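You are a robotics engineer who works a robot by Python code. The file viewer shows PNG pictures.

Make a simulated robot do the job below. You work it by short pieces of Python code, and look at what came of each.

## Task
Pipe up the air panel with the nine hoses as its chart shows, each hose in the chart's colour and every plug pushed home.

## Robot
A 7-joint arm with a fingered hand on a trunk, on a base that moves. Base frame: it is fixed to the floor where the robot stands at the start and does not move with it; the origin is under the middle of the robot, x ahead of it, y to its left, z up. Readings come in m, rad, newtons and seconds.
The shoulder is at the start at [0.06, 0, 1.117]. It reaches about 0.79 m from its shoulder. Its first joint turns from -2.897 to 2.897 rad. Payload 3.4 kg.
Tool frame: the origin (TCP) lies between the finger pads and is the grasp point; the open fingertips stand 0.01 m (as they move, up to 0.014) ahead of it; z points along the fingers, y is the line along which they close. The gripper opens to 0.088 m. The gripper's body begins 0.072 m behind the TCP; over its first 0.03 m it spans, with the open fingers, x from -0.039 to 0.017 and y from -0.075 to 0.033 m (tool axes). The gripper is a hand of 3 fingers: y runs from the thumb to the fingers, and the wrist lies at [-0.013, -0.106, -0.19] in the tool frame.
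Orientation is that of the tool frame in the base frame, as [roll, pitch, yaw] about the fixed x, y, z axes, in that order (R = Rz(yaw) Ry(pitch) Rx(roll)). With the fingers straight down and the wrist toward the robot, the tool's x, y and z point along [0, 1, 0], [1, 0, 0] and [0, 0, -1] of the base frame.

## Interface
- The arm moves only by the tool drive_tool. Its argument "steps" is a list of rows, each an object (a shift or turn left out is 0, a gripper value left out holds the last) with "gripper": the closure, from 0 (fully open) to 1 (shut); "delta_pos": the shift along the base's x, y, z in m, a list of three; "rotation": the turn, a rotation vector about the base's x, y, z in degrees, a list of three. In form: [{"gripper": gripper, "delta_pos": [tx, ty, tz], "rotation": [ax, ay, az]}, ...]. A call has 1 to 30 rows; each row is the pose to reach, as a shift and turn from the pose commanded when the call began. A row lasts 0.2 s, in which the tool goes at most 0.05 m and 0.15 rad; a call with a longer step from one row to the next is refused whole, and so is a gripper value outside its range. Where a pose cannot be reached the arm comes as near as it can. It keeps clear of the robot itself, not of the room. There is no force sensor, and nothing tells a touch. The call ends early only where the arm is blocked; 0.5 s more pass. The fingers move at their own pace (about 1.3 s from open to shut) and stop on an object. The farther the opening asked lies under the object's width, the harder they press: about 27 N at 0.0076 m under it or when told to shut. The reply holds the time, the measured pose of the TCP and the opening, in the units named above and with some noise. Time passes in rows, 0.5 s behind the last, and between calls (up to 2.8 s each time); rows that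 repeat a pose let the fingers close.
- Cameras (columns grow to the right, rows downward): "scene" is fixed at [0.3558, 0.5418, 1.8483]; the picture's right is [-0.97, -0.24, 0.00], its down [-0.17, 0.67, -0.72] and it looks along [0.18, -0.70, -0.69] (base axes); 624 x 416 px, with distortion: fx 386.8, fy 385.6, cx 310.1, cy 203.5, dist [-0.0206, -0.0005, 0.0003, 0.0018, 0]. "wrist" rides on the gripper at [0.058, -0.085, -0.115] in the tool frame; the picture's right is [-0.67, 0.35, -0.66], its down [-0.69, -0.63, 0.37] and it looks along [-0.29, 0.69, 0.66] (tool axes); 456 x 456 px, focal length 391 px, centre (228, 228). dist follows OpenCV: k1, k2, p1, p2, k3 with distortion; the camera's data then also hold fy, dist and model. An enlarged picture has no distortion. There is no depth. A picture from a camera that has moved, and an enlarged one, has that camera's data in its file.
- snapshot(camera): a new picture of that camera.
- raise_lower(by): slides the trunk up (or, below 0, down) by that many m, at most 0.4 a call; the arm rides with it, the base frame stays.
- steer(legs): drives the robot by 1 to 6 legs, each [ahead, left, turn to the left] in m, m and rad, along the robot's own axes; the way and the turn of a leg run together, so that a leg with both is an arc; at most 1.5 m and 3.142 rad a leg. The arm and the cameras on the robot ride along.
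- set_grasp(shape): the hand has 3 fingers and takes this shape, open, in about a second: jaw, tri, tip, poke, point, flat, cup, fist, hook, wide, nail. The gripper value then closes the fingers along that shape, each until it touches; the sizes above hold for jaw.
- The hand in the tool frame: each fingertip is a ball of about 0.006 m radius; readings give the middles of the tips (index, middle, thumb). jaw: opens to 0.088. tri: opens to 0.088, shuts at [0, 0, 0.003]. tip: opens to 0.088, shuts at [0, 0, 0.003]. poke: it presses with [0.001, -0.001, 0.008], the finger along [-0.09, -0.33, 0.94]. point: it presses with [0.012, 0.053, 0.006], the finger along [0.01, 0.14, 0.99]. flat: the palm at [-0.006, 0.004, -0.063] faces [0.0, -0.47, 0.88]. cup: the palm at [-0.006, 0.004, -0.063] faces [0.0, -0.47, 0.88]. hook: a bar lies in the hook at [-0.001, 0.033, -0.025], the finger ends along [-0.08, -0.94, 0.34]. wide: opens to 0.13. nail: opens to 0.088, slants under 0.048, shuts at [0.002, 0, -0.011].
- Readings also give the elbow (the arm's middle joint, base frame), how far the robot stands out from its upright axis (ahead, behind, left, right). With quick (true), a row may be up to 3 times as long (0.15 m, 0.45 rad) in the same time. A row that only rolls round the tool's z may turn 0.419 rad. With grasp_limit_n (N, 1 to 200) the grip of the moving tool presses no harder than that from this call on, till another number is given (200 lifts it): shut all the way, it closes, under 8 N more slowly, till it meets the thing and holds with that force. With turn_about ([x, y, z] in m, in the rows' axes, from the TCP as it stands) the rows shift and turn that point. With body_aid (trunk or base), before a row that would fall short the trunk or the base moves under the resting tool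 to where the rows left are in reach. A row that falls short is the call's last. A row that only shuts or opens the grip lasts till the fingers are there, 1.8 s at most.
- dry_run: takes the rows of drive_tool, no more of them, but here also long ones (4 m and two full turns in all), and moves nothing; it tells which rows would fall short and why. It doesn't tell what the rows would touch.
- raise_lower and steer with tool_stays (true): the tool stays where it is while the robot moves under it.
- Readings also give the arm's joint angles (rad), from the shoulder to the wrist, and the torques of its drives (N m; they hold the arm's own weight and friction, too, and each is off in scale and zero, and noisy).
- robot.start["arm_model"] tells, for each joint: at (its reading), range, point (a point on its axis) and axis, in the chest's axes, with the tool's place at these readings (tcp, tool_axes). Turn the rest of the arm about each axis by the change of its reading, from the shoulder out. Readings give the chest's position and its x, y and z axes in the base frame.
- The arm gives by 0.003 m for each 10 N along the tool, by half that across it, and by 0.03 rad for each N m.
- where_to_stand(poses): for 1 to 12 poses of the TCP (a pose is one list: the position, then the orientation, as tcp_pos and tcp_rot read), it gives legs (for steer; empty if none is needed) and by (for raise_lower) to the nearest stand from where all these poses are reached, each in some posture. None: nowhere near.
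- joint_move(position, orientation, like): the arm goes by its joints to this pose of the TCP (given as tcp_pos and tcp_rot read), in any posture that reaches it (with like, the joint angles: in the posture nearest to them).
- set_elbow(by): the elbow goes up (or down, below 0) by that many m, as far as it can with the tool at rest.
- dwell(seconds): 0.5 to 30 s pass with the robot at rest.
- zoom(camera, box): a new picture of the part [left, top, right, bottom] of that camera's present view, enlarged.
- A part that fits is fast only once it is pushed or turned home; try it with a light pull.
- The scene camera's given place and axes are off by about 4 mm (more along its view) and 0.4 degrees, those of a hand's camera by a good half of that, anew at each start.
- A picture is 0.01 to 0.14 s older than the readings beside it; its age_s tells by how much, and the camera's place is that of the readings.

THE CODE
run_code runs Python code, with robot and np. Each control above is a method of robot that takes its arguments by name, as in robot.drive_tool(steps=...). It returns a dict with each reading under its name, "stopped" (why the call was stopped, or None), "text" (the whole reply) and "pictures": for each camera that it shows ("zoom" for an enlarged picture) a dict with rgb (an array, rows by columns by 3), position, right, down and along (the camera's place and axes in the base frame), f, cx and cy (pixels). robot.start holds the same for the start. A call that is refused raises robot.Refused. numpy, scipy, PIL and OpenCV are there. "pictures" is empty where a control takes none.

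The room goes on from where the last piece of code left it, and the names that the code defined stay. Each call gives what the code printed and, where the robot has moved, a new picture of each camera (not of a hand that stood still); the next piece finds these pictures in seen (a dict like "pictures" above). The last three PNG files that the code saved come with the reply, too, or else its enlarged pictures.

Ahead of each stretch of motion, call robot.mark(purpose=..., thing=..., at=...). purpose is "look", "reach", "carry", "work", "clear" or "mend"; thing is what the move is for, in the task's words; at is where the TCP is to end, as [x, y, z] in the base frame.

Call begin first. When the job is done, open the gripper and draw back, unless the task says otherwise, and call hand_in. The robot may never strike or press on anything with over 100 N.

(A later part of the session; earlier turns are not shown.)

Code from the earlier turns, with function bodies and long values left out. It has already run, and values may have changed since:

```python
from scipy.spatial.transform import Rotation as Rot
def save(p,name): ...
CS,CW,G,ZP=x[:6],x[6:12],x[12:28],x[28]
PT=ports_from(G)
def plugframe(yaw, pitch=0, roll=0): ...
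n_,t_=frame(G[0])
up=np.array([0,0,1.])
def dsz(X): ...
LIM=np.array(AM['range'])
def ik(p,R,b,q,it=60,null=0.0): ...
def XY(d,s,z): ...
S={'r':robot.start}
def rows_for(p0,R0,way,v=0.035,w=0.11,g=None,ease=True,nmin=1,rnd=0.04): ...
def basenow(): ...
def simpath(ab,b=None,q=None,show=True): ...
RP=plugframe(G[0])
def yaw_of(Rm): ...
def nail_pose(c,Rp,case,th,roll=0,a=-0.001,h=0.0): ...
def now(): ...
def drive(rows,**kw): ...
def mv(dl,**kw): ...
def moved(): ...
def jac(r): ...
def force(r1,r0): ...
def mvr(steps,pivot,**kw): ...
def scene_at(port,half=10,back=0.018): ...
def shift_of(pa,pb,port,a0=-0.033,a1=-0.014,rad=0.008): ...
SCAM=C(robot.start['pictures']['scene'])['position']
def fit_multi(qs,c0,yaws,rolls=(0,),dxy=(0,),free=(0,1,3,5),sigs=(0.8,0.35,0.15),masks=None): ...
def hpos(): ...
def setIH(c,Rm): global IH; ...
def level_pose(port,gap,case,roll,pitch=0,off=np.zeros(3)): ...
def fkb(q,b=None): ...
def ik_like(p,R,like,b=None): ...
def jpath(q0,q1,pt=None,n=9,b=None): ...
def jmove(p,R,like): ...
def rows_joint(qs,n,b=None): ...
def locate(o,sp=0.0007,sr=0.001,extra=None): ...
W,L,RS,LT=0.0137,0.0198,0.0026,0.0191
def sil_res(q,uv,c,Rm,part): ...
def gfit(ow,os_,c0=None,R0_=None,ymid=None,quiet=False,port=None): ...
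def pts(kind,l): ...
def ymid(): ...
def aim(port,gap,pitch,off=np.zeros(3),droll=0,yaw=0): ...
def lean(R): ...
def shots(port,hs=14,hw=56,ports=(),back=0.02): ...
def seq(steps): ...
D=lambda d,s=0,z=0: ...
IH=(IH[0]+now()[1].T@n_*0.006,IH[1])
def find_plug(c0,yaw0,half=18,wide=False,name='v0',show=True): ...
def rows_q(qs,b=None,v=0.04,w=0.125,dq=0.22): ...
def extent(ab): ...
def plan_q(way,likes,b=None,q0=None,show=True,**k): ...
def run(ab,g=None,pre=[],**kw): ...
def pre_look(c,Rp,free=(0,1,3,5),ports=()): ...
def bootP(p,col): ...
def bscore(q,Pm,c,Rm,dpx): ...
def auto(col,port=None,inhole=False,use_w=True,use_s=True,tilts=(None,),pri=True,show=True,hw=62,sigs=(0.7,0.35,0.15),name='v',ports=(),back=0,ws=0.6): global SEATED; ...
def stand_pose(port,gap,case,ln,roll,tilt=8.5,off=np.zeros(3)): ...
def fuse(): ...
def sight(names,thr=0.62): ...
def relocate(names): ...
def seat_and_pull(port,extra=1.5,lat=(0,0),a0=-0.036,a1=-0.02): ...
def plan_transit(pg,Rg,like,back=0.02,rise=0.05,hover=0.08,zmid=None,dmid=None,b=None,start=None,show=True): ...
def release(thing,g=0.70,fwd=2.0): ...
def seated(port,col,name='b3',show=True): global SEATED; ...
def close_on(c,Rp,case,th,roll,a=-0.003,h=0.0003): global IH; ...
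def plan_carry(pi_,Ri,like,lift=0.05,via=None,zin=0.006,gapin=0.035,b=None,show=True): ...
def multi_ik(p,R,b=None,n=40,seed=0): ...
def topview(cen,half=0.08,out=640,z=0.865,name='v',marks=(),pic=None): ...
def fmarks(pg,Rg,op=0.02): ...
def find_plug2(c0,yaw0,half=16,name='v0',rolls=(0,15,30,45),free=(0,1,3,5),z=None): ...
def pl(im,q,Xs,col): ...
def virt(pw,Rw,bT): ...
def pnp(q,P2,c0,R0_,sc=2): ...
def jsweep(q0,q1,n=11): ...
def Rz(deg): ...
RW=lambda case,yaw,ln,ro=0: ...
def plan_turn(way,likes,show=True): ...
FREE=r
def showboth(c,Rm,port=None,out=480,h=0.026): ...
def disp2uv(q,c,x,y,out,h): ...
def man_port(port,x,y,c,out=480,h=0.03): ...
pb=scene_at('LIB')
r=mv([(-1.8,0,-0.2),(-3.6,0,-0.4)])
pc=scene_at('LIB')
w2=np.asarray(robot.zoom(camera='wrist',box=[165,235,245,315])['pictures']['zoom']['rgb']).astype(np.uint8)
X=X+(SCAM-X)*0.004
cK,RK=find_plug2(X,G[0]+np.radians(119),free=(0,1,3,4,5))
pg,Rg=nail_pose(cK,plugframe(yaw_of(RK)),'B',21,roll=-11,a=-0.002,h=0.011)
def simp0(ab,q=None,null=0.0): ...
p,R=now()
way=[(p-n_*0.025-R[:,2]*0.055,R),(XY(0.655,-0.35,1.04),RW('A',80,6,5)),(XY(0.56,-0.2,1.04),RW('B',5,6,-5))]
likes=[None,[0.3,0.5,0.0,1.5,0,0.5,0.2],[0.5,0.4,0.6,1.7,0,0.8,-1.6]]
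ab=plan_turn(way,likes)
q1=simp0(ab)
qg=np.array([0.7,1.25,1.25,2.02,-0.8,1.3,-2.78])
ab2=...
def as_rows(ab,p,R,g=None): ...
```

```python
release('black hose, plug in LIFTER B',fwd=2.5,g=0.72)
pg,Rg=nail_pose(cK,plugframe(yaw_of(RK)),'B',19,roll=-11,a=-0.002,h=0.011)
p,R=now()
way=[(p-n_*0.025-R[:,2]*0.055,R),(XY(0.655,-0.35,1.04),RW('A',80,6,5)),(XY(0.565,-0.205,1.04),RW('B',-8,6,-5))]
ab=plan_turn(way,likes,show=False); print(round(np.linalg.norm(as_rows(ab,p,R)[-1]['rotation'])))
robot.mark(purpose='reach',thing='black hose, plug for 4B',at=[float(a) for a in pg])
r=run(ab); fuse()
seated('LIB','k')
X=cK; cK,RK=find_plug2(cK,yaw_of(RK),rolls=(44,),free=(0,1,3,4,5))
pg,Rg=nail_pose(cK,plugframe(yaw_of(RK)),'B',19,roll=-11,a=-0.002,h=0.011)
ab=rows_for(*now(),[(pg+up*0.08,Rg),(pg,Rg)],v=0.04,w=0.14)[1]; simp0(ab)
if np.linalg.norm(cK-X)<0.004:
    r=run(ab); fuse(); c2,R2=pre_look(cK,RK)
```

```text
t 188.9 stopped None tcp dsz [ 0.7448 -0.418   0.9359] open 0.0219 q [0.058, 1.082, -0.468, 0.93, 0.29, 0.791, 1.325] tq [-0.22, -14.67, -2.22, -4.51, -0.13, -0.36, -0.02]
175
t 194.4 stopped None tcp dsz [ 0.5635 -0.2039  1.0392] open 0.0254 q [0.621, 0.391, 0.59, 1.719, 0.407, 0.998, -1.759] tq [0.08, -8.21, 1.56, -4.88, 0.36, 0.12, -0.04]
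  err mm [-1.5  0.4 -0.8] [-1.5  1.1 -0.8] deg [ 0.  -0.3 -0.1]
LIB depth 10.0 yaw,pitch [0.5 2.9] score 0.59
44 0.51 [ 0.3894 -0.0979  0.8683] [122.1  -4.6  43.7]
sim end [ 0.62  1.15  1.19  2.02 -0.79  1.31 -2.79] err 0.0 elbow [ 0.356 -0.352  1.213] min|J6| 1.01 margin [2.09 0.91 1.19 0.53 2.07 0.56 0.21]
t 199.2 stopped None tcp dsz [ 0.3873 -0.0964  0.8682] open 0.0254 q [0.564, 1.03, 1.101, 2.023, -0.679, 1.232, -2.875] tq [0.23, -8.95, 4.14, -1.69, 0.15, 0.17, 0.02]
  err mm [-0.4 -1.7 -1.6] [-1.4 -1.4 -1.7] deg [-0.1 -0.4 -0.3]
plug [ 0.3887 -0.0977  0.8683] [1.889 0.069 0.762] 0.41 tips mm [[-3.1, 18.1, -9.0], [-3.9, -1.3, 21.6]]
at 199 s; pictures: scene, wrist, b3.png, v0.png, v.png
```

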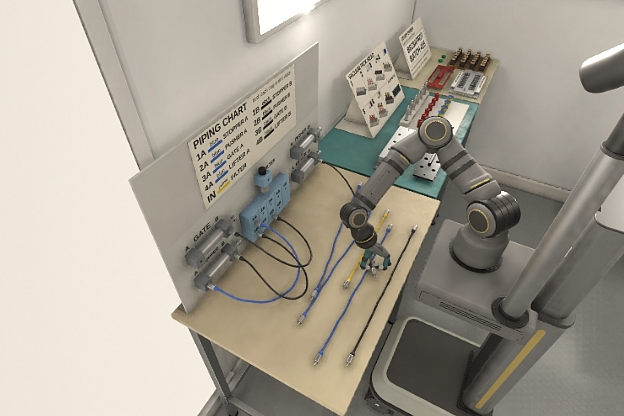

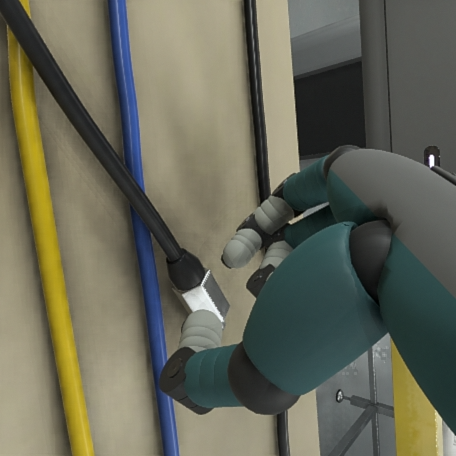

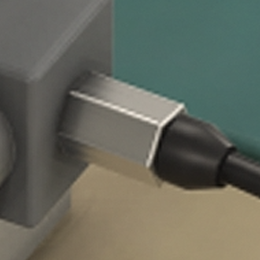

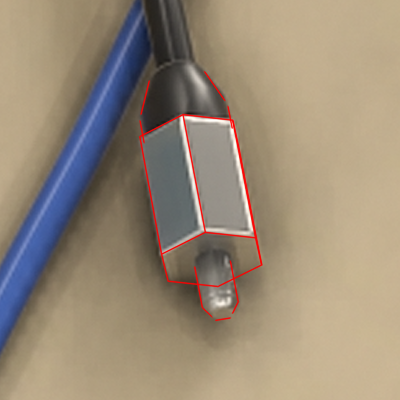

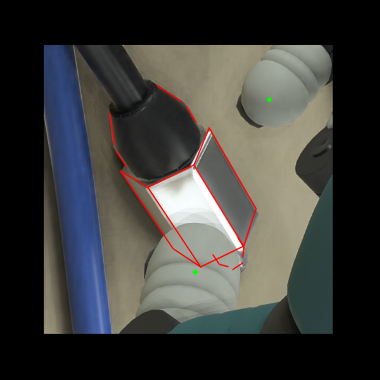

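```python
cK3=cK+(SCAM-cK)*(0.8694-cK[2])/(SCAM[2]-cK[2])
c2,R2=pre_look(cK3,plugframe(yaw_of(RK),0,np.radians(44)))
r=close_on(c2,R2,'B',19,-11,a=-0.0028,h=0.0006)
c,Rm=auto('k',pri=False,use_s=True); p,R=now()
tips=p+np.array(S['r']['fingertips'])[[0,2]]@R.T; print(np.round((tips-c)@plugframe(yaw_of(Rm))*1000,1),tips[:,2])
pi_,Ri=stand_pose('4B',0.02,'B',21,-5,tilt=12)
ab=plan_carry(pi_,Ri,[0.3,1.05,0.6,1.1,0,0.7,-1.8],lift=0.06,via=[0.56,-0.13,0.97],zin=0.008,gapin=0.04)
simp0(ab)
```

```text
plug [ 0.3895 -0.0975  0.8694] [1.858 0.018 0.787] 0.39 tips mm [[-3.1, 17.7, -10.5], [-2.3, -1.0, 20.5]]
t 201.4 stopped None tcp dsz [ 0.389  -0.0947  0.8612] open 0.01 q [0.546, 1.054, 1.079, 2.002, -0.684, 1.225, -2.875] tq [-0.21, -8.64, 4.39, -1.72, 0.17, 0.2, -0.01]
[[0.0021, 0.0098, -0.0099], [-0.0072, -0.0026, -0.0448], [0.0021, -0.0136, -0.0116]] err [ 0.5 -0.4  0.6] [-0.3  0.6  0.6]
plug [ 0.391  -0.0961  0.8692] ypr [121.3  -1.5  45.3] | in hand [-1.  -2.3 -7.8] tilt 20.5 skew 0.2
[[ -3.6  12.1  -1.3]
 [ -4.2 -10.6   4.7]] [0.8679 0.8738]
21 rows; postures [[0.64, 0.94, 1.24, 2.02, -0.57, 1.34, -2.88], [0.6, 0.9, 1.0, 1.5, -0.21, 1.26, -2.42], [0.45, 0.93, 0.7, 1.39, 0.08, 0.65, -1.84], [0.34, 1.08, 0.65, 1.1, 0.04, 0.77, -1.82]]
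 front [0.521 0.538 0.569 0.599 0.625 0.644 0.651 0.656 0.661 0.68  0.722] 
 low [0.875 0.922 0.931 0.941 0.954 0.964 0.955 0.945 0.936 0.929 0.92 ]
[[0.392, -0.096, 0.884], [0.41, -0.096, 0.932], [0.447, -0.1, 0.94], [0.486, -0.107, 0.95], [0.526, -0.118, 0.963], [0.562, -0.129, 0.974], [0.59, -0.128, 0.964], [0.616, -0.129, 0.954], [0.643, -0.135, 0.945], [0.673, -0.144, 0.937], [0.715, -0.147, 0.928]]
sim end [-0.02  0.97 -0.02  1.12  0.79  0.87 -2.17] err 0.0 elbow [ 0.374 -0.234  1.236] min|J6| 0.81 margin [2.25 1.02 1.37 0.55 2.05 0.7  0.13]
at 202 s; pictures: scene, wrist, v.png
```

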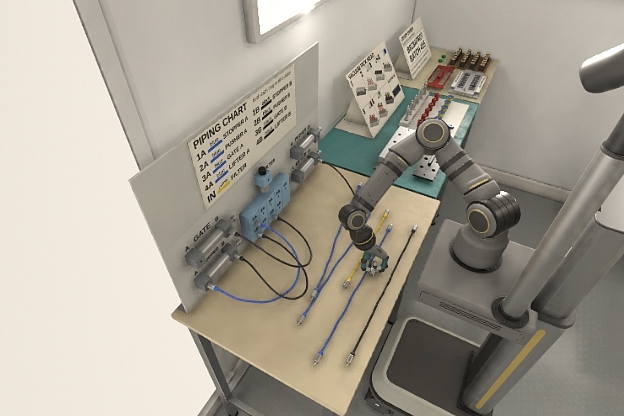

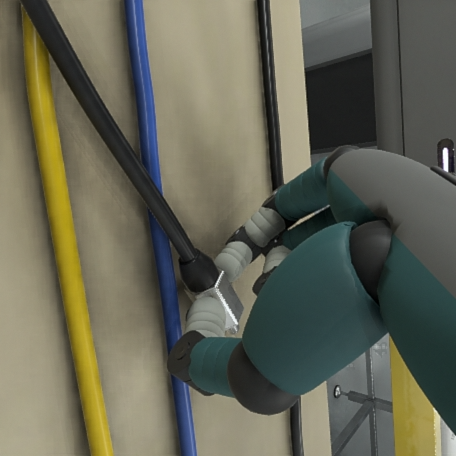

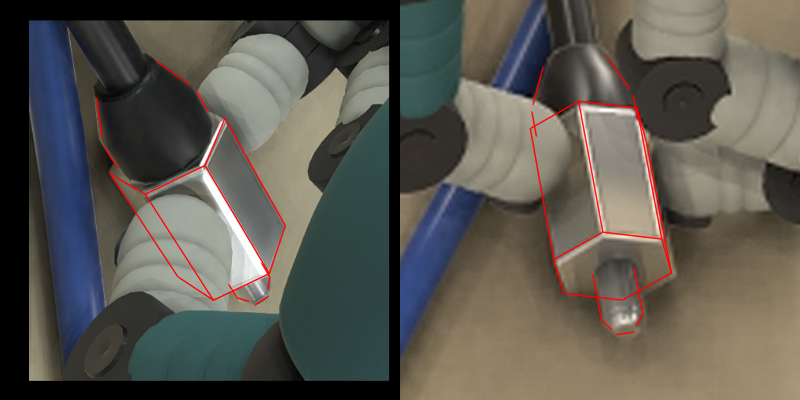

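```python
ab=plan_carry(pi_,Ri,[0.3,1.05,0.6,1.1,0,0.7,-1.8],lift=0.06,via=[0.56,-0.15,0.97],zin=0.008,gapin=0.04,show=False)
print(np.round([dsz(a[0]+a[1]@IH[0]) for a in ab[::2]],3).tolist())
robot.mark(purpose='carry',thing='black hose, plug for 4B',at=[float(a) for a in pi_])
r=run(ab,g=1.0,grasp_limit_n=27); print(r['fingertips'])
relocate(['4A','IN','3A','4B'])
c,Rm=auto('k','4B',tilts=((8,0,0),(16,0,0),(10,5,20),(10,5,-20))); showboth(c,Rm,'4B')
```

```text
[[0.391, -0.096, 0.871], [0.392, -0.096, 0.884], [0.411, -0.098, 0.932], [0.448, -0.105, 0.94], [0.487, -0.117, 0.95], [0.526, -0.134, 0.963], [0.563, -0.148, 0.974], [0.59, -0.143, 0.964], [0.616, -0.14, 0.953], [0.643, -0.141, 0.944], [0.673, -0.145, 0.937], [0.715, -0.147, 0.928]]
t 207.1 stopped None tcp dsz [ 0.7173 -0.1418  0.9215] open 0.0067 q [0.428, 1.161, 0.852, 1.1, -0.227, 0.775, -1.686] tq [0.31, -13.7, 4.05, -3.39, 0.24, -0.25, -0.03]
  err mm [1.7 2.6 0.8] [0.7 3.3 0.9] deg [ 0.1 -0.   0.1]
[[0.0036, 0.0085, -0.0098], [-0.0076, -0.0021, -0.0496], [0.0034, -0.0127, -0.0113]]
4A 0.85 [-1.  -0.4] | 3A 0.0 [4.9 5.5] | 4B 0.0 [-5.4  5.5] | 
stand shift [-0.5  0.6  0.4] [ 0.4 -0.2 -0.5  1.   0.6  0.1 -0.2  0.2  0.6 -0.2  0.5]
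0.54 [-0.3 28.8 54.5]; 0.55 [-0.2 28.7 54.4]; 0.57 [ 1.7 30.2 63.8]; 0.54 [-0.1 28.8 55.5]; plug [ 0.7156 -0.1431  0.9305] ypr [ 1.7 30.2 63.8] | in hand [-1.  -2.  -8.7] tilt -9.1 skew -1.1
score 0.57 tip - port [-22.    3.5   8.7] scene off [-0.7 -0.5  0.1] lean 21.0
at 207 s; pictures: scene, wrist, v.png
```

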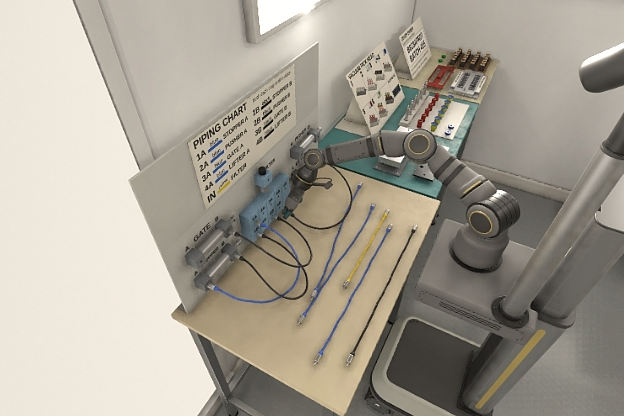

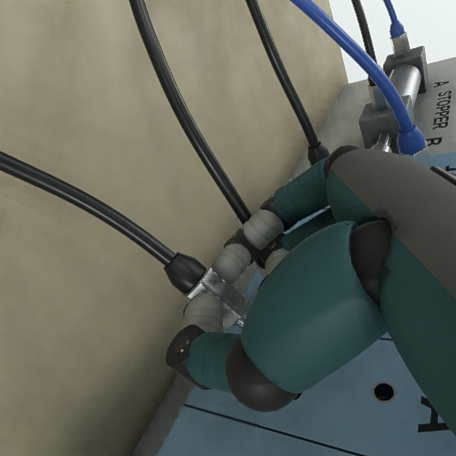

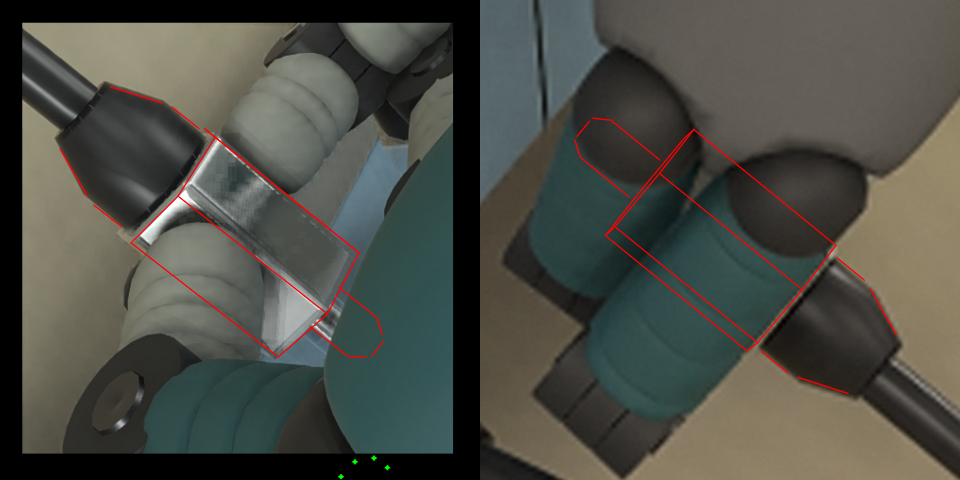

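```python
c,Rm=auto('k','4B',tilts=((-8,-2,-8),),show=False)
pi_,Ri=aim('4B',0.004,21.5,yaw=-1.5,off=XY(0,0,-0.0008))
print(dsz(pi_),lean(Ri))
rows,ab=rows_for(*now(),[(pi_,Ri)],v=0.008,w=0.06); simpath(ab+[(pi_+n_*0.009,Ri)]); print(extent(ab))
r=run(ab); FREE=r
relocate(['4A','IN','3A'])
c,Rm=auto('k','4B',tilts=(None,(-3,0,0),(-8,0,8))); showboth(c,Rm,'4B')
```

```text
plug [ 0.7155 -0.1432  0.9305] ypr [ 1.5 30.  63.9] | in hand [-0.9 -2.1 -8.7] tilt -9.0 skew -1.2
score 0.59 tip - port [-22.    3.4   8.7] scene off [-0.7 -0.4  0. ] lean 21.0
[ 0.733  -0.1444  0.9148] 12.3
end q [ 0.17  1.39  0.75  0.47 -0.15  1.16 -1.65] err 0.0001 elbow [ 0.4003 -0.2591  1.1386] wrist [ 0.7106 -0.2365  1.1095] sw 0.571 margin [2.45 0.67 1.72 0.44 2.64 0.85 1.33]
(array([0.7255, 0.7315, 0.7406, 0.7483, 0.752 ]), array([0.9211, 0.9196, 0.9178, 0.9163, 0.9156]))
t 208.6 stopped None tcp dsz [ 0.7316 -0.1474  0.9155] open 0.0068 q [0.253, 1.33, 0.801, 0.656, -0.215, 1.072, -1.618] tq [-0.37, -14.33, 2.76, -3.97, 0.24, -0.03, 0.05]
  err mm [-0.9 -1.8  0.3] [-1.5 -2.9  0.7] deg [-0.4 -0.2 -0.4]
4A 0.0 [-5.5  1.2] | 3A 0.0 [-5.5  1.8] | 
stand shift [-0.3 -0.5  0.2] [-0.5 -0.6  0.3  0.   0.   0.   0.6  0.7 -0.3]
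0.57 [-0.6 22.3 59.9]; 0.57 [-0.5 22.4 59.9]; 0.57 [-0.6 22.3 59.9]; plug [ 0.7313 -0.1476  0.9235] ypr [-0.5 22.4 59.9] | in hand [-1.3 -1.5 -8.1] tilt -9.8 skew -0.2
score 0.57 tip - port [-4.4 -1.6 -0.3] scene off [ 0.7 -0.3  0.6] lean 12.5
at 209 s; pictures: scene, wrist, v.png
```

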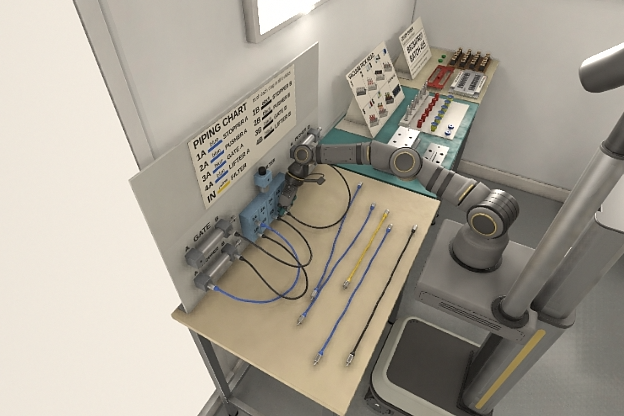

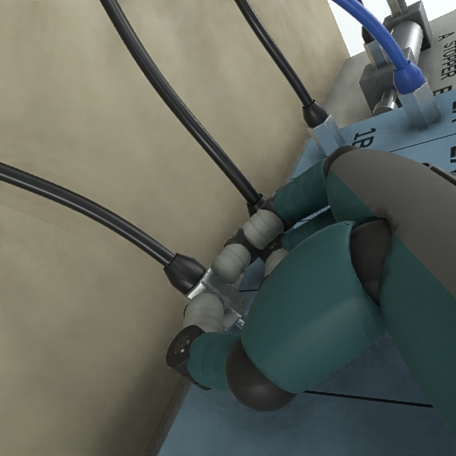

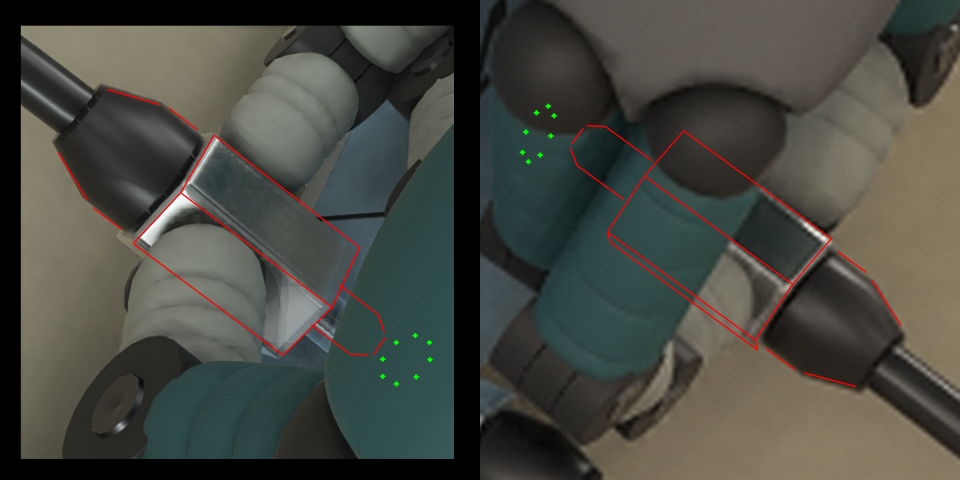

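```python
robot.mark(purpose='work',thing='black hose, plug into 4B',at=[float(a) for a in now()[0]+XY(0.016,0.001,0.009)])
r=mv([(2,1.2,-0.1),(4,1.4,0)]); moved(); print(force(r,FREE)); fuse()
c,Rm=auto('k','4B'); showboth(c,Rm,'4B')
```

```text
t 209.5 stopped None tcp dsz [ 0.737  -0.1454  0.9146] open 0.0073 q [0.227, 1.356, 0.799, 0.593, -0.216, 1.098, -1.623] tq [-0.74, -14.29, 2.61, -3.86, 0.3, -0.05, 0.05]
moved fk [ 3.5  1.  -0.6] tcp [ 5.5  1.9 -0.9]
[ 0.2  0.5 -0.4]
plug [ 0.7353 -0.1469  0.9232] ypr [-1.  20.7 59. ] | in hand [-0.5 -2.  -8.6] tilt -8.1 skew -0.5
score 0.59 tip - port [-0.7 -1.  -1.3] scene off [-0.1 -0.3  0.3] lean 12.5
at 210 s; pictures: scene, wrist, v.png
```

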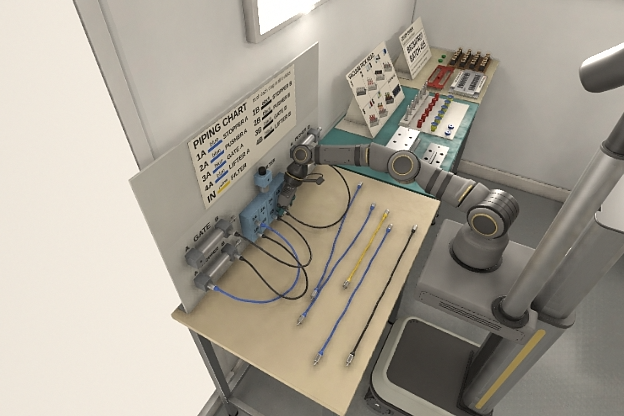

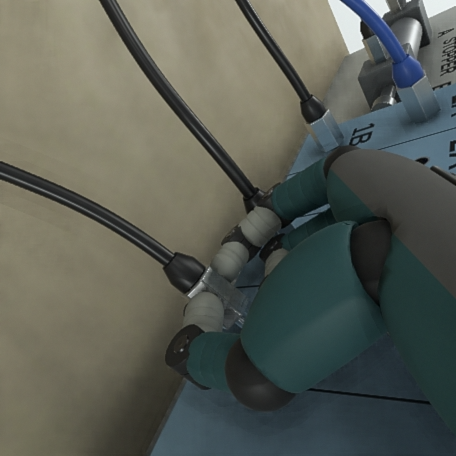

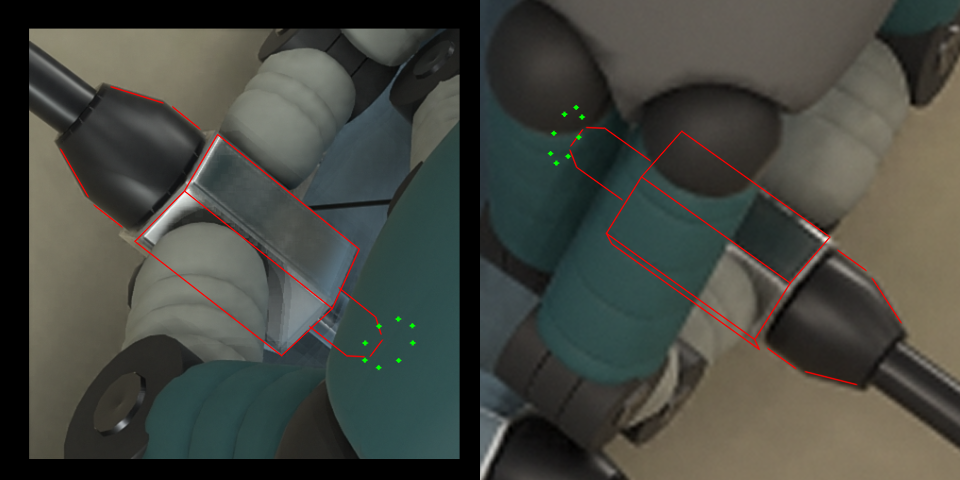

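```python
PIN=np.array([0.003,-0.002,-0.0105])
r=mvr([(0.8,0.9,1.0,t_*0),(3.2,0.9,1.5,t_*0),(5.2,0.7,2.6,t_*-0.5),(5.2,0.1,4.6,t_*-2.5),(4.9,-0.6,6.8,t_*-4.5),(4.7,-1.3,8.9,t_*-6.5),(4.7,-1.9,10.4,t_*-8.5)],PIN); moved(); print(force(r,FREE))
relocate(['4A','IN'])
c,Rm=auto('k','4B',tilts=((18,0),(10,-3),(0,0)),inhole=True,pri=False); showboth(c,Rm,'4B')
```

```text
t 211.5 stopped None tcp dsz [ 0.7407 -0.1458  0.9216] open 0.0038 q [0.347, 1.246, 0.831, 0.883, -0.211, 0.862, -1.681] tq [2.49, -20.07, 5.12, -7.77, 0.26, -1.86, -0.2]
moved fk [4.8 1.4 7.6] tcp [ 3.6 -0.4  7. ]
[ 5.4 -2.8  9. ]
4A 0.46 [-0.9  0.2] | 
stand shift [-0.1 -0.5  0.2] [-0.3 -0.6  0.3  0.   0.   0.   0.3  0.7 -0.3]
0.75 [ 0.3 10.4 62.6]; 0.75 [ 0.2 10.4 62.6]; 0.75 [ 0.3 10.3 62.6]; plug [ 0.7379 -0.1462  0.9279] ypr [ 0.2 10.4 62.6] | in hand [ 0.4 -1.5 -7. ] tilt 9.9 skew 1.6
score 0.75 tip - port [ 2.9  0.2 -0.1] scene off [ 0.  0. -0.] lean 20.2
at 211 s; pictures: scene, wrist, v.png
```

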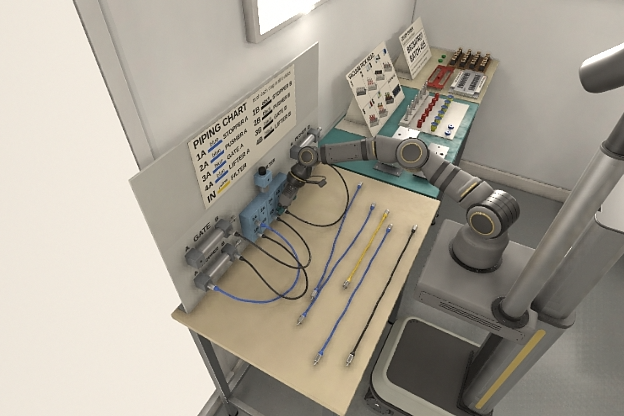

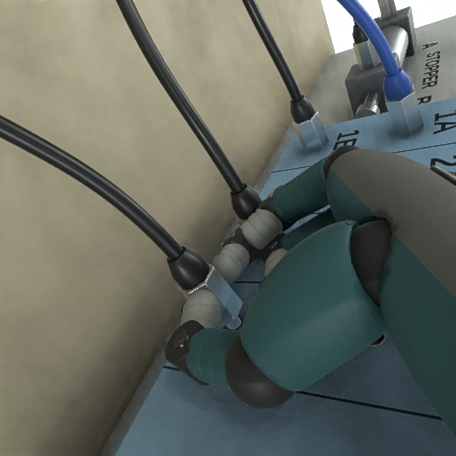

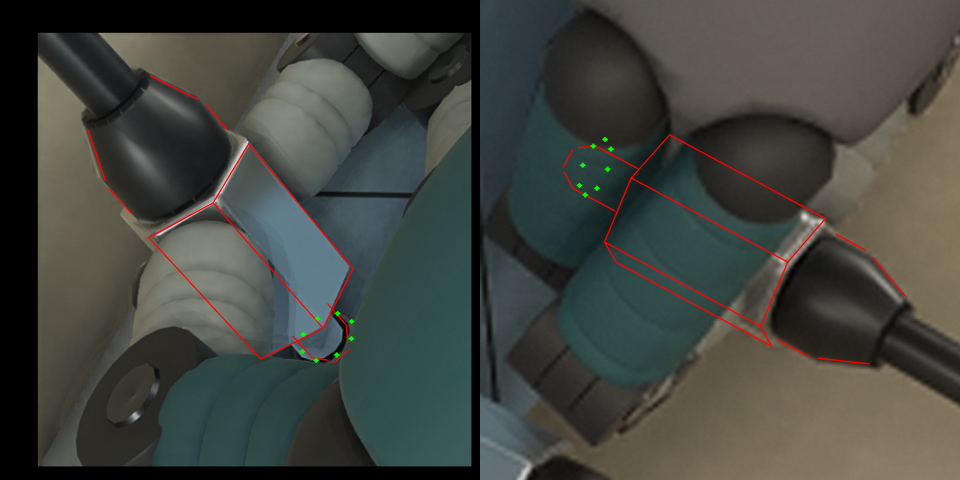

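```python
r=mv([(0.4,-0.3,1.4),(0.8,-0.6,2.8),(1.2,-0.7,3.0),(4,-0.9,2.5),(7,-1.1,2.0),(10,-1.3,1.7),(12.5,-1.4,1.6)]); moved(); print(force(r,FREE))
relocate(['4A','IN'])
c,Rm=auto('k','4B',tilts=((18,0),(18,-4)),inhole=True,pri=False,back=0.002); showboth(c,Rm,'4B')
```

```text
t 213.3 stopped None tcp dsz [ 0.7494 -0.1462  0.9293] open 0.0038 q [0.298, 1.29, 0.827, 0.752, -0.211, 0.93, -1.693] tq [2.01, -17.29, 3.25, -9.2, -0.31, -4.15, -0.48]
moved fk [10.3 -1.2  4.4] tcp [ 8.8 -0.4  7.7]
[19.7 -0.6 -0.6]
4A 0.19 [ 5.3 -3.1] | 
stand shift [-0.   0.1 -0.4] [ 0.   0.2 -0.5  0.   0.   0.  -0.  -0.2  0.6]
plug [ 0.741 -0.148  0.932] ypr [ 7.3 -2.  61.9] | in hand [ 7.1 -2.  -4.9] tilt 22.0 skew 9.4
score 0.72 tip - port [ 6.   0.8 -0.1] scene off [-0.4 -0.  -0.2] lean 20.5
at 214 s; pictures: scene, wrist, v.png
```

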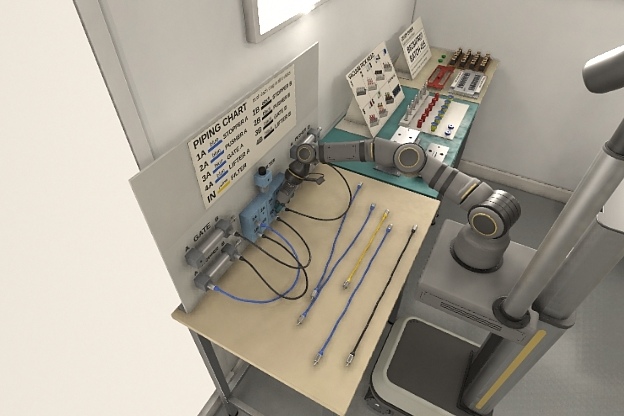

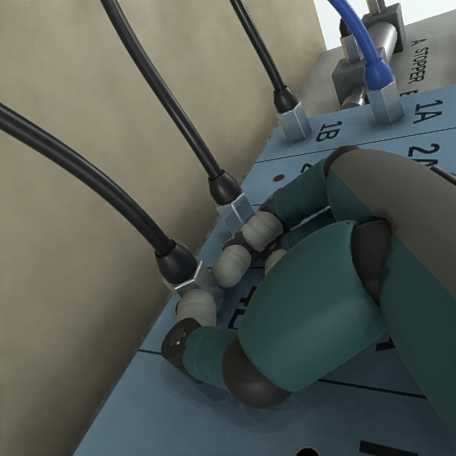

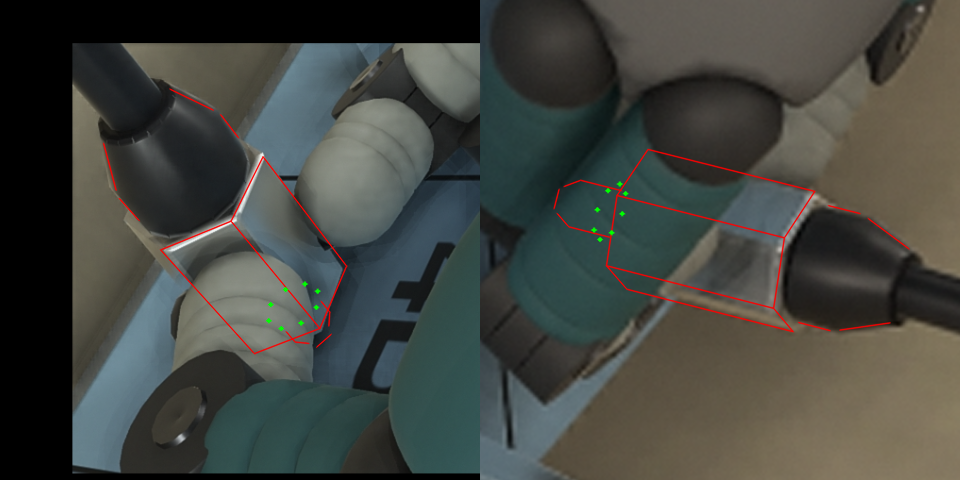

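```python
robot.mark(purpose='mend',thing='black hose, plug in 4B',at=[float(a) for a in now()[0]+XY(-0.009,0.001,-0.004)])
cprev,Rprev=c,Rm
r=drive([{'delta_pos':D(-4,0.6,-0.6)},{'delta_pos':D(-8,1.3,-1.2)},{'delta_pos':D(-8,1.3,-1.2),'gripper':0.77},{'delta_pos':D(-11.5,1.2,-2.6)},{'delta_pos':D(-14.5,1.0,-3.8)}]); moved(); print(force(r,FREE),r['fingertips'])
relocate(['4A','IN','2B'])
setIH(PT['4B']+n_*(0.006-LT),RP@plugframe(0,np.radians(4),np.radians(61)))
c,Rm=auto('k','4B',inhole=True,pri=False); showboth(c,Rm,'4B')
p,R=now(); tips=p+np.array(S['r']['fingertips'])[[0,2]]@R.T; print(np.round((tips-c)@plugframe(yaw_of(Rm))*1000,1))
```

```text
t 215.9 stopped None tcp dsz [ 0.7417 -0.1473  0.9253] open 0.0208 q [0.36, 1.234, 0.831, 0.906, -0.208, 0.846, -1.681] tq [0.12, -14.48, 3.69, -3.38, 0.28, -0.16, 0.03]
moved fk [-10.4  -1.6  -2.7] tcp [-7.8 -1.1 -4. ]
[-0.3  0.2  0.8] [[0.0019, 0.0164, -0.0105], [-0.0065, -0.0036, -0.0391], [0.0022, -0.0169, -0.0114]]
4A 0.28 [-3.   1.3] | 2B 0.0 [5.2 5.5] | 
stand shift [ 0.4 -0.3  0.3] [ 0.4 -0.6  0.5  0.   0.   0.  -0.5  0.6 -0.5]
plug [ 0.7407 -0.1464  0.9314] ypr [-0.  4. 61.] | in hand [-1.8  0.1 -6.3] tilt 16.7 skew 2.1
plug [ 0.7406 -0.1477  0.9311] ypr [ 5.2  3.5 61.6] | in hand [-1.7 -1.2 -5.9] tilt 16.8 skew 7.3
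score 0.73 tip - port [5.5 0.4 0.7] scene off [-0.6 -0.  -0.3] lean 20.7
[[ -2.6  18.2   1.9]
 [ -7.5 -14.6   4.7]]
at 216 s; pictures: scene, wrist, v.png
```

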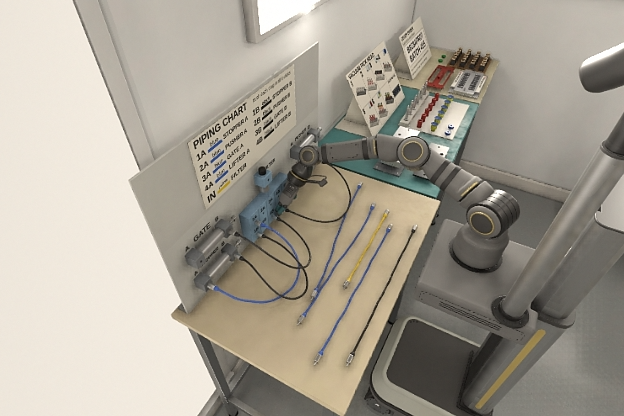

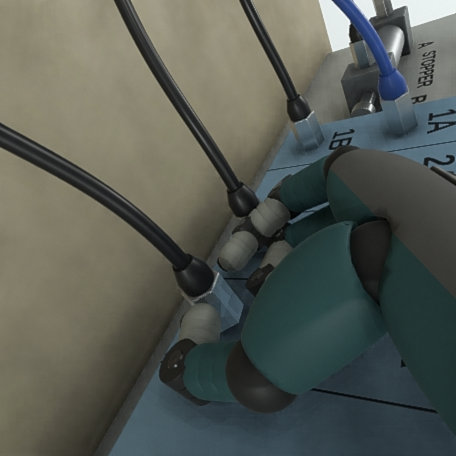

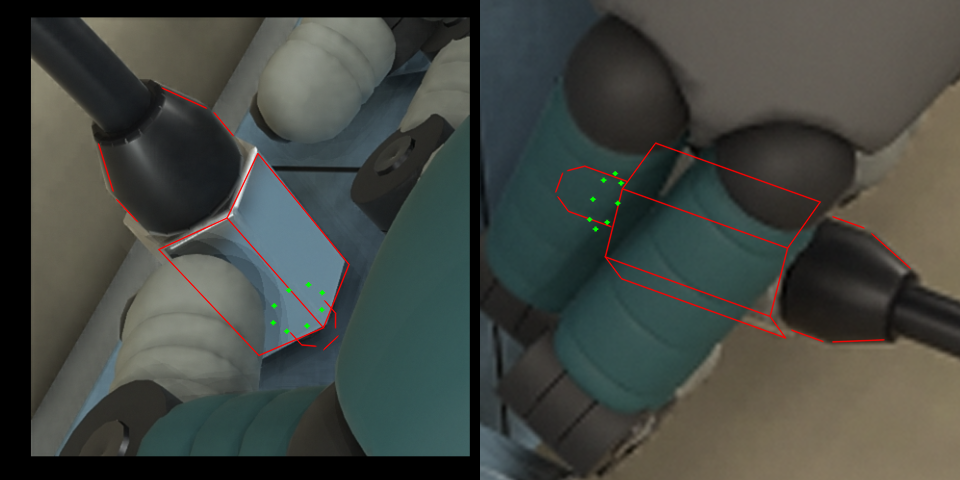

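```python
r=drive([{'delta_pos':D(0.3,1.0,-2.0)},{'delta_pos':D(0.5,1.7,-3.2)},{'delta_pos':D(0.5,1.7,-3.2),'gripper':1.0}],grasp_limit_n=27); moved(); print(force(r,FREE),r['fingertips'])
relocate(['4A','IN'])
setIH(PT['4B']+n_*(0.0055-LT),RP@plugframe(0,np.radians(3),np.radians(61)))
c,Rm=auto('k','4B',inhole=True,pri=False); showboth(c,Rm,'4B')
p,R=now(); tips=p+np.array(S['r']['fingertips'])[[0,2]]@R.T; print(np.round((tips-c)@plugframe(yaw_of(Rm))*1000,1))
```

```text
t 218.2 stopped None tcp dsz [ 0.7407 -0.1448  0.9199] open 0.0072 q [0.353, 1.243, 0.829, 0.901, -0.209, 0.843, -1.682] tq [-0.1, -13.93, 3.3, -3.53, 0.21, -0.27, -0.01]
moved fk [-0.2  2.6 -4. ] tcp [-1.   2.5 -5.4]
[ 0.9  0.4 -0.5] [[0.0033, 0.009, -0.0093], [-0.007, -0.0035, -0.0452], [0.0031, -0.0131, -0.0114]]
4A 0.49 [-0.6 -0.7] | 
stand shift [0.4 0.1 0.1] [ 0.5  0.   0.1  0.   0.   0.  -0.6 -0.  -0.1]
plug [ 0.7402 -0.1464  0.9314] ypr [ 0.  3. 61.] | in hand [ -4.1  -2.2 -10.7] tilt 17.6 skew 2.2
plug [ 0.7392 -0.1466  0.9291] ypr [ 0.4  7.7 64.4] | in hand [-2.3 -2.3 -8.9] tilt 12.9 skew 2.3
score 0.66 tip - port [ 4.3 -0.2  0.4] scene off [-0.  -0.1  0.1] lean 20.6
[[ -4.9  11.4  -2.3]
 [ -6.5 -10.4   1.1]]
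at 218 s; pictures: scene, wrist, v.png
```

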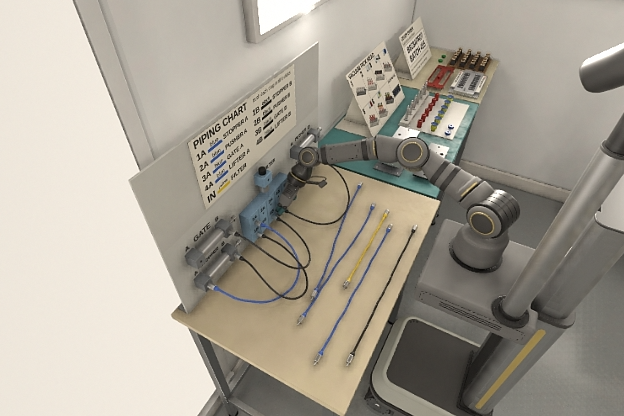

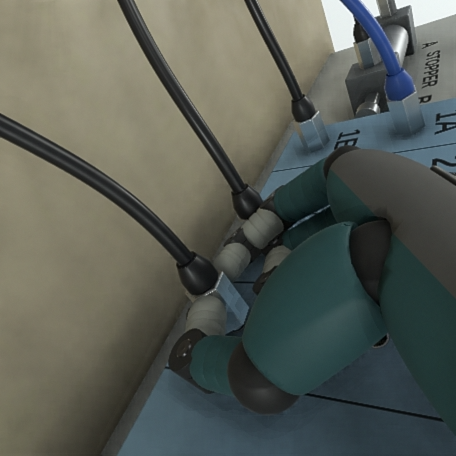

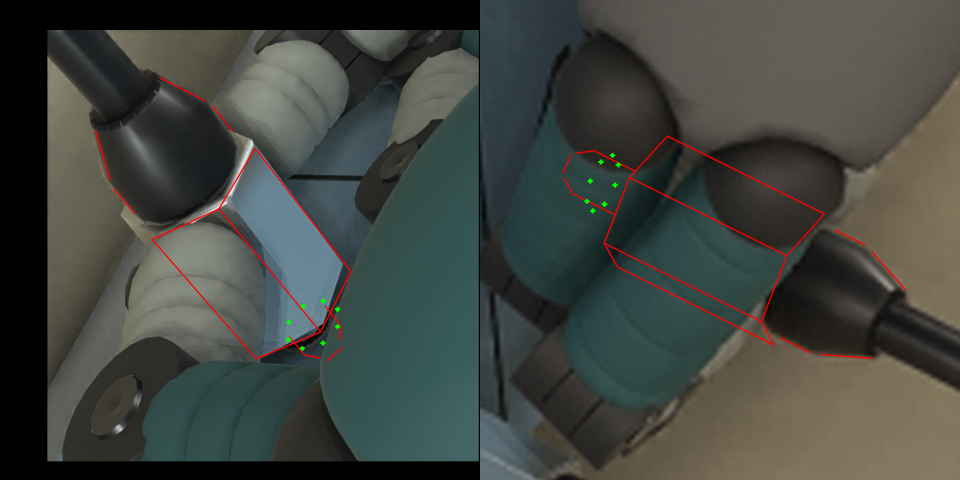

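```python
robot.mark(purpose='work',thing='black hose, plug into 4B',at=[float(a) for a in now()[0]+XY(0.007,0,0.002)])
r=mv([(1,-0.1,1.2),(2.5,-0.3,2.2)]); moved(); print(force(r,FREE),r['fingertips'])
relocate(['4A','IN'])
c,Rm=auto('k','4B',inhole=True,pri=False,tilts=(None,(18,0,-5))); showboth(c,Rm,'4B')
```

```text
t 219.0 stopped None tcp dsz [ 0.7411 -0.1446  0.9199] open 0.0067 q [0.344, 1.25, 0.827, 0.881, -0.209, 0.857, -1.684] tq [0.34, -16.25, 4.16, -6.41, 0.24, -1.57, -0.13]
moved fk [ 0.7  0.3 -0. ] tcp [0.4 0.2 0. ]
[6.7 0.3 2.4] [[0.0033, 0.009, -0.0093], [-0.0072, -0.0018, -0.0489], [0.0031, -0.0131, -0.0114]]
4A 0.46 [-2.   0.7] | 
stand shift [-0.3  0.2 -0.4] [-0.4  0.4 -0.5  0.   0.   0.   0.4 -0.5  0.6]
plug [ 0.7402 -0.1465  0.9295] ypr [-0.   7.5 64.1] | in hand [-2.  -2.3 -8.8] tilt 12.9 skew 1.7
score 0.68 tip - port [ 5.1 -0.1  0.4] scene off [-0.4  0.1 -0.3] lean 20.4
at 219 s; pictures: scene, wrist, v.png
```

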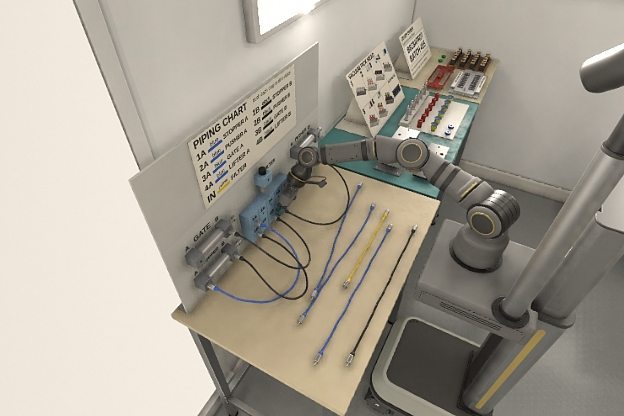

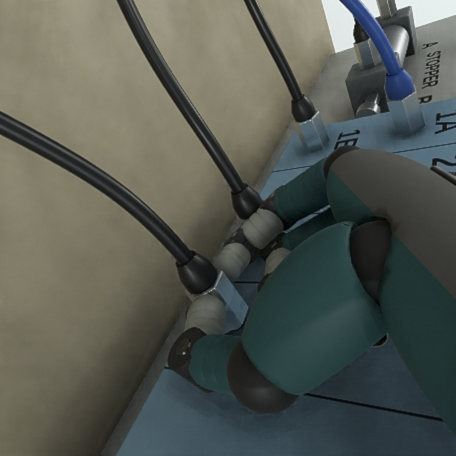

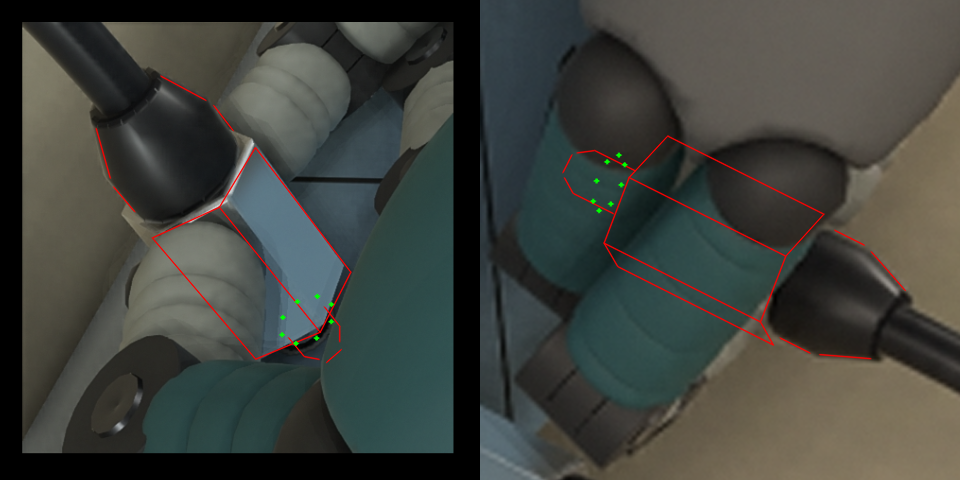

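```python
r=mv([(0,-0.1,1.0),(0.5,-0.2,1.7),(2.5,-0.3,1.7),(4.5,-0.3,1.6)]); moved(); print(force(r,FREE),r['fingertips'])
relocate(['4A','IN'])
c,Rm=auto('k','4B',inhole=True,pri=False,tilts=(None,(18,0,-5))); showboth(c,Rm,'4B')
```

```text
t 220.1 stopped None tcp dsz [ 0.7437 -0.1433  0.9212] open 0.0066 q [0.326, 1.267, 0.826, 0.836, -0.209, 0.883, -1.686] tq [2.14, -18.6, 3.92, -9.16, -0.14, -3.2, -0.42]
moved fk [2.8 0.8 0.5] tcp [2.7 1.3 1.3]
[14.1 -1.6  3.5] [[0.0033, 0.009, -0.0093], [-0.0072, -0.0018, -0.0489], [0.0037, -0.0128, -0.0121]]
4A 0.29 [2.5 4.3] | 
stand shift [-0.3  0.5 -0.2] [-0.2  0.8 -0.3  0.   0.   0.   0.3 -0.9  0.3]
plug [ 0.7408 -0.1457  0.9299] ypr [-2.5  5.5 66.4] | in hand [ 0.1 -2.4 -8.9] tilt 14.9 skew -0.9
score 0.75 tip - port [ 5.9 -0.1  0.3] scene off [-0.2  0.  -0.1] lean 20.3
at 220 s; pictures: scene, wrist, v.png
```

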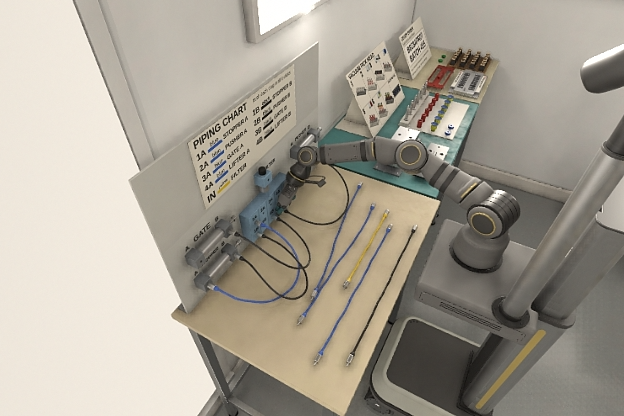

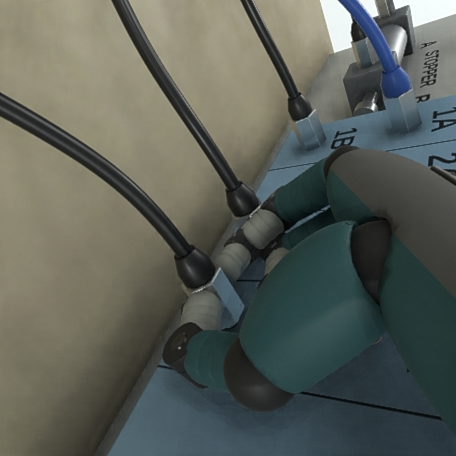

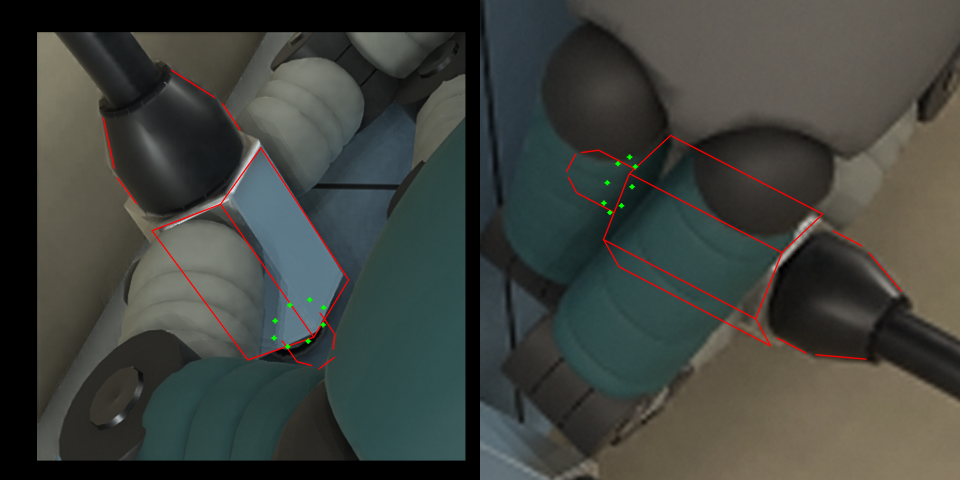

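```python
r=mv([(0.5,-0.6,0.8),(2.5,-0.9,0.9),(4.8,-1.0,0.9)]); moved(); print(force(r,FREE),r['fingertips'])
relocate(['4A','IN'])
c,Rm=auto('k','4B',inhole=True,pri=False,tilts=(None,(18,0,-5)),back=0.001); showboth(c,Rm,'4B')
```

```text
t 221.2 stopped None tcp dsz [ 0.7486 -0.1439  0.9215] open 0.0067 q [0.302, 1.288, 0.824, 0.775, -0.209, 0.913, -1.693] tq [3.07, -19.56, 3.95, -9.5, -0.09, -3.6, -0.44]
moved fk [5.1 0.1 1.8] tcp [ 4.9 -0.6  0.3]
[15.3 -2.5  4.5] [[0.0033, 0.009, -0.0093], [-0.0072, -0.0018, -0.0489], [0.0057, -0.0127, -0.0109]]
4A 0.0 [5.5 3. ] | 
stand shift [ 0.4  0.2 -0.3] [ 0.7  0.2 -0.4  0.   0.   0.  -0.8 -0.2  0.4]
plug [ 0.7428 -0.1458  0.9298] ypr [-3.3  4.8 67.2] | in hand [ 2.2 -2.3 -9.1] tilt 15.7 skew -1.8
score 0.76 tip - port [ 8.2 -0.6  0.1] scene off [ 0.3 -0.2  0.3] lean 20.2
at 221 s; pictures: scene, wrist, v.png
```

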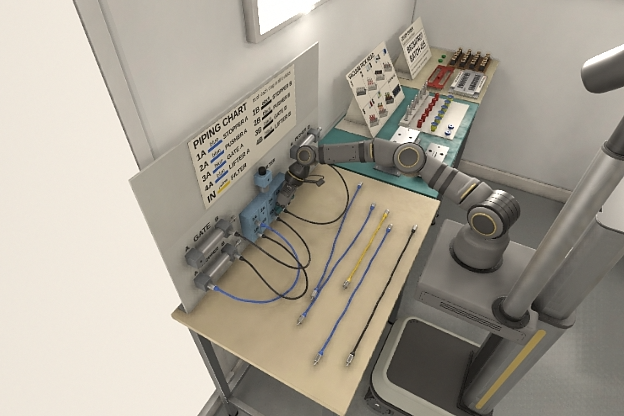

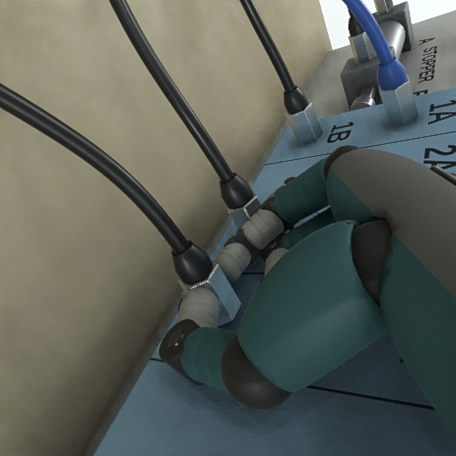

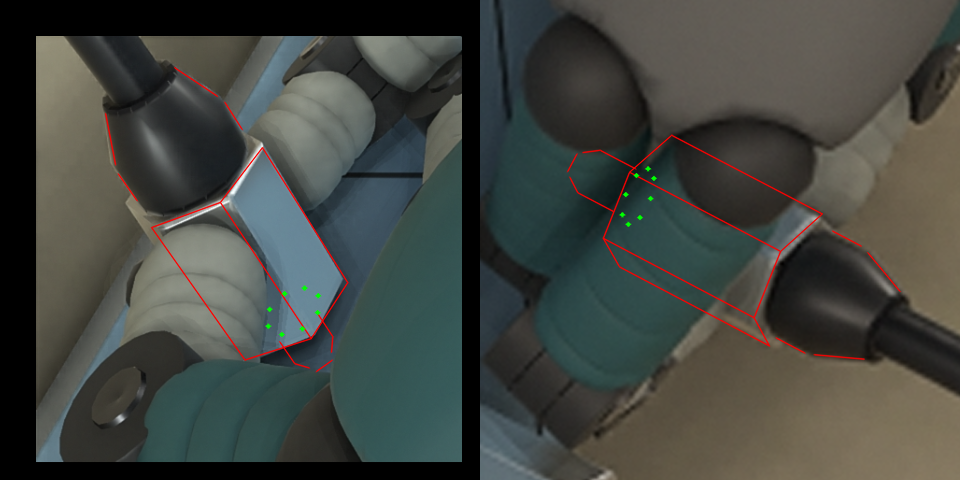

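```python
pa=scene_at('4B'); r=mv([(1.5,-0.3,0.3),(3.0,-0.5,0.4)]); moved(); pb=scene_at('4B'); print(force(r,FREE),shift_of(pa,pb,'4B',-0.036,-0.02,0.006))
relocate(['4A','IN'])
c,Rm=auto('k','4B',inhole=True,pri=False,back=0.001); showboth(c,Rm,'4B')
```

```text
t 221.9 stopped None tcp dsz [ 0.7487 -0.1431  0.9236] open 0.0063 q [0.297, 1.297, 0.826, 0.754, -0.211, 0.925, -1.702] tq [3.88, -21.92, 4.3, -11.47, -0.11, -4.41, -0.37]
moved fk [ 1.4 -1.3  0.1] tcp [0.1 0.8 2.1]
[18.3 -3.6  7.5] (array([0.53, 1.56]), np.float64(0.995))
4A 0.0 [5.5 4.5] | 
stand shift [-0.9  0.4 -0.2] [-1.   0.9 -0.3  0.   0.   0.   1.2 -1.   0.3]
plug [ 0.7446 -0.1454  0.9317] ypr [-1.6  3.3 66.8] | in hand [ 2.1 -2.4 -9. ] tilt 17.2 skew -0.2
score 0.74 tip - port [9.5 0.5 1.2] scene off [-0.8  0.  -0.4] lean 20.4
at 222 s; pictures: scene, wrist, v.png
```

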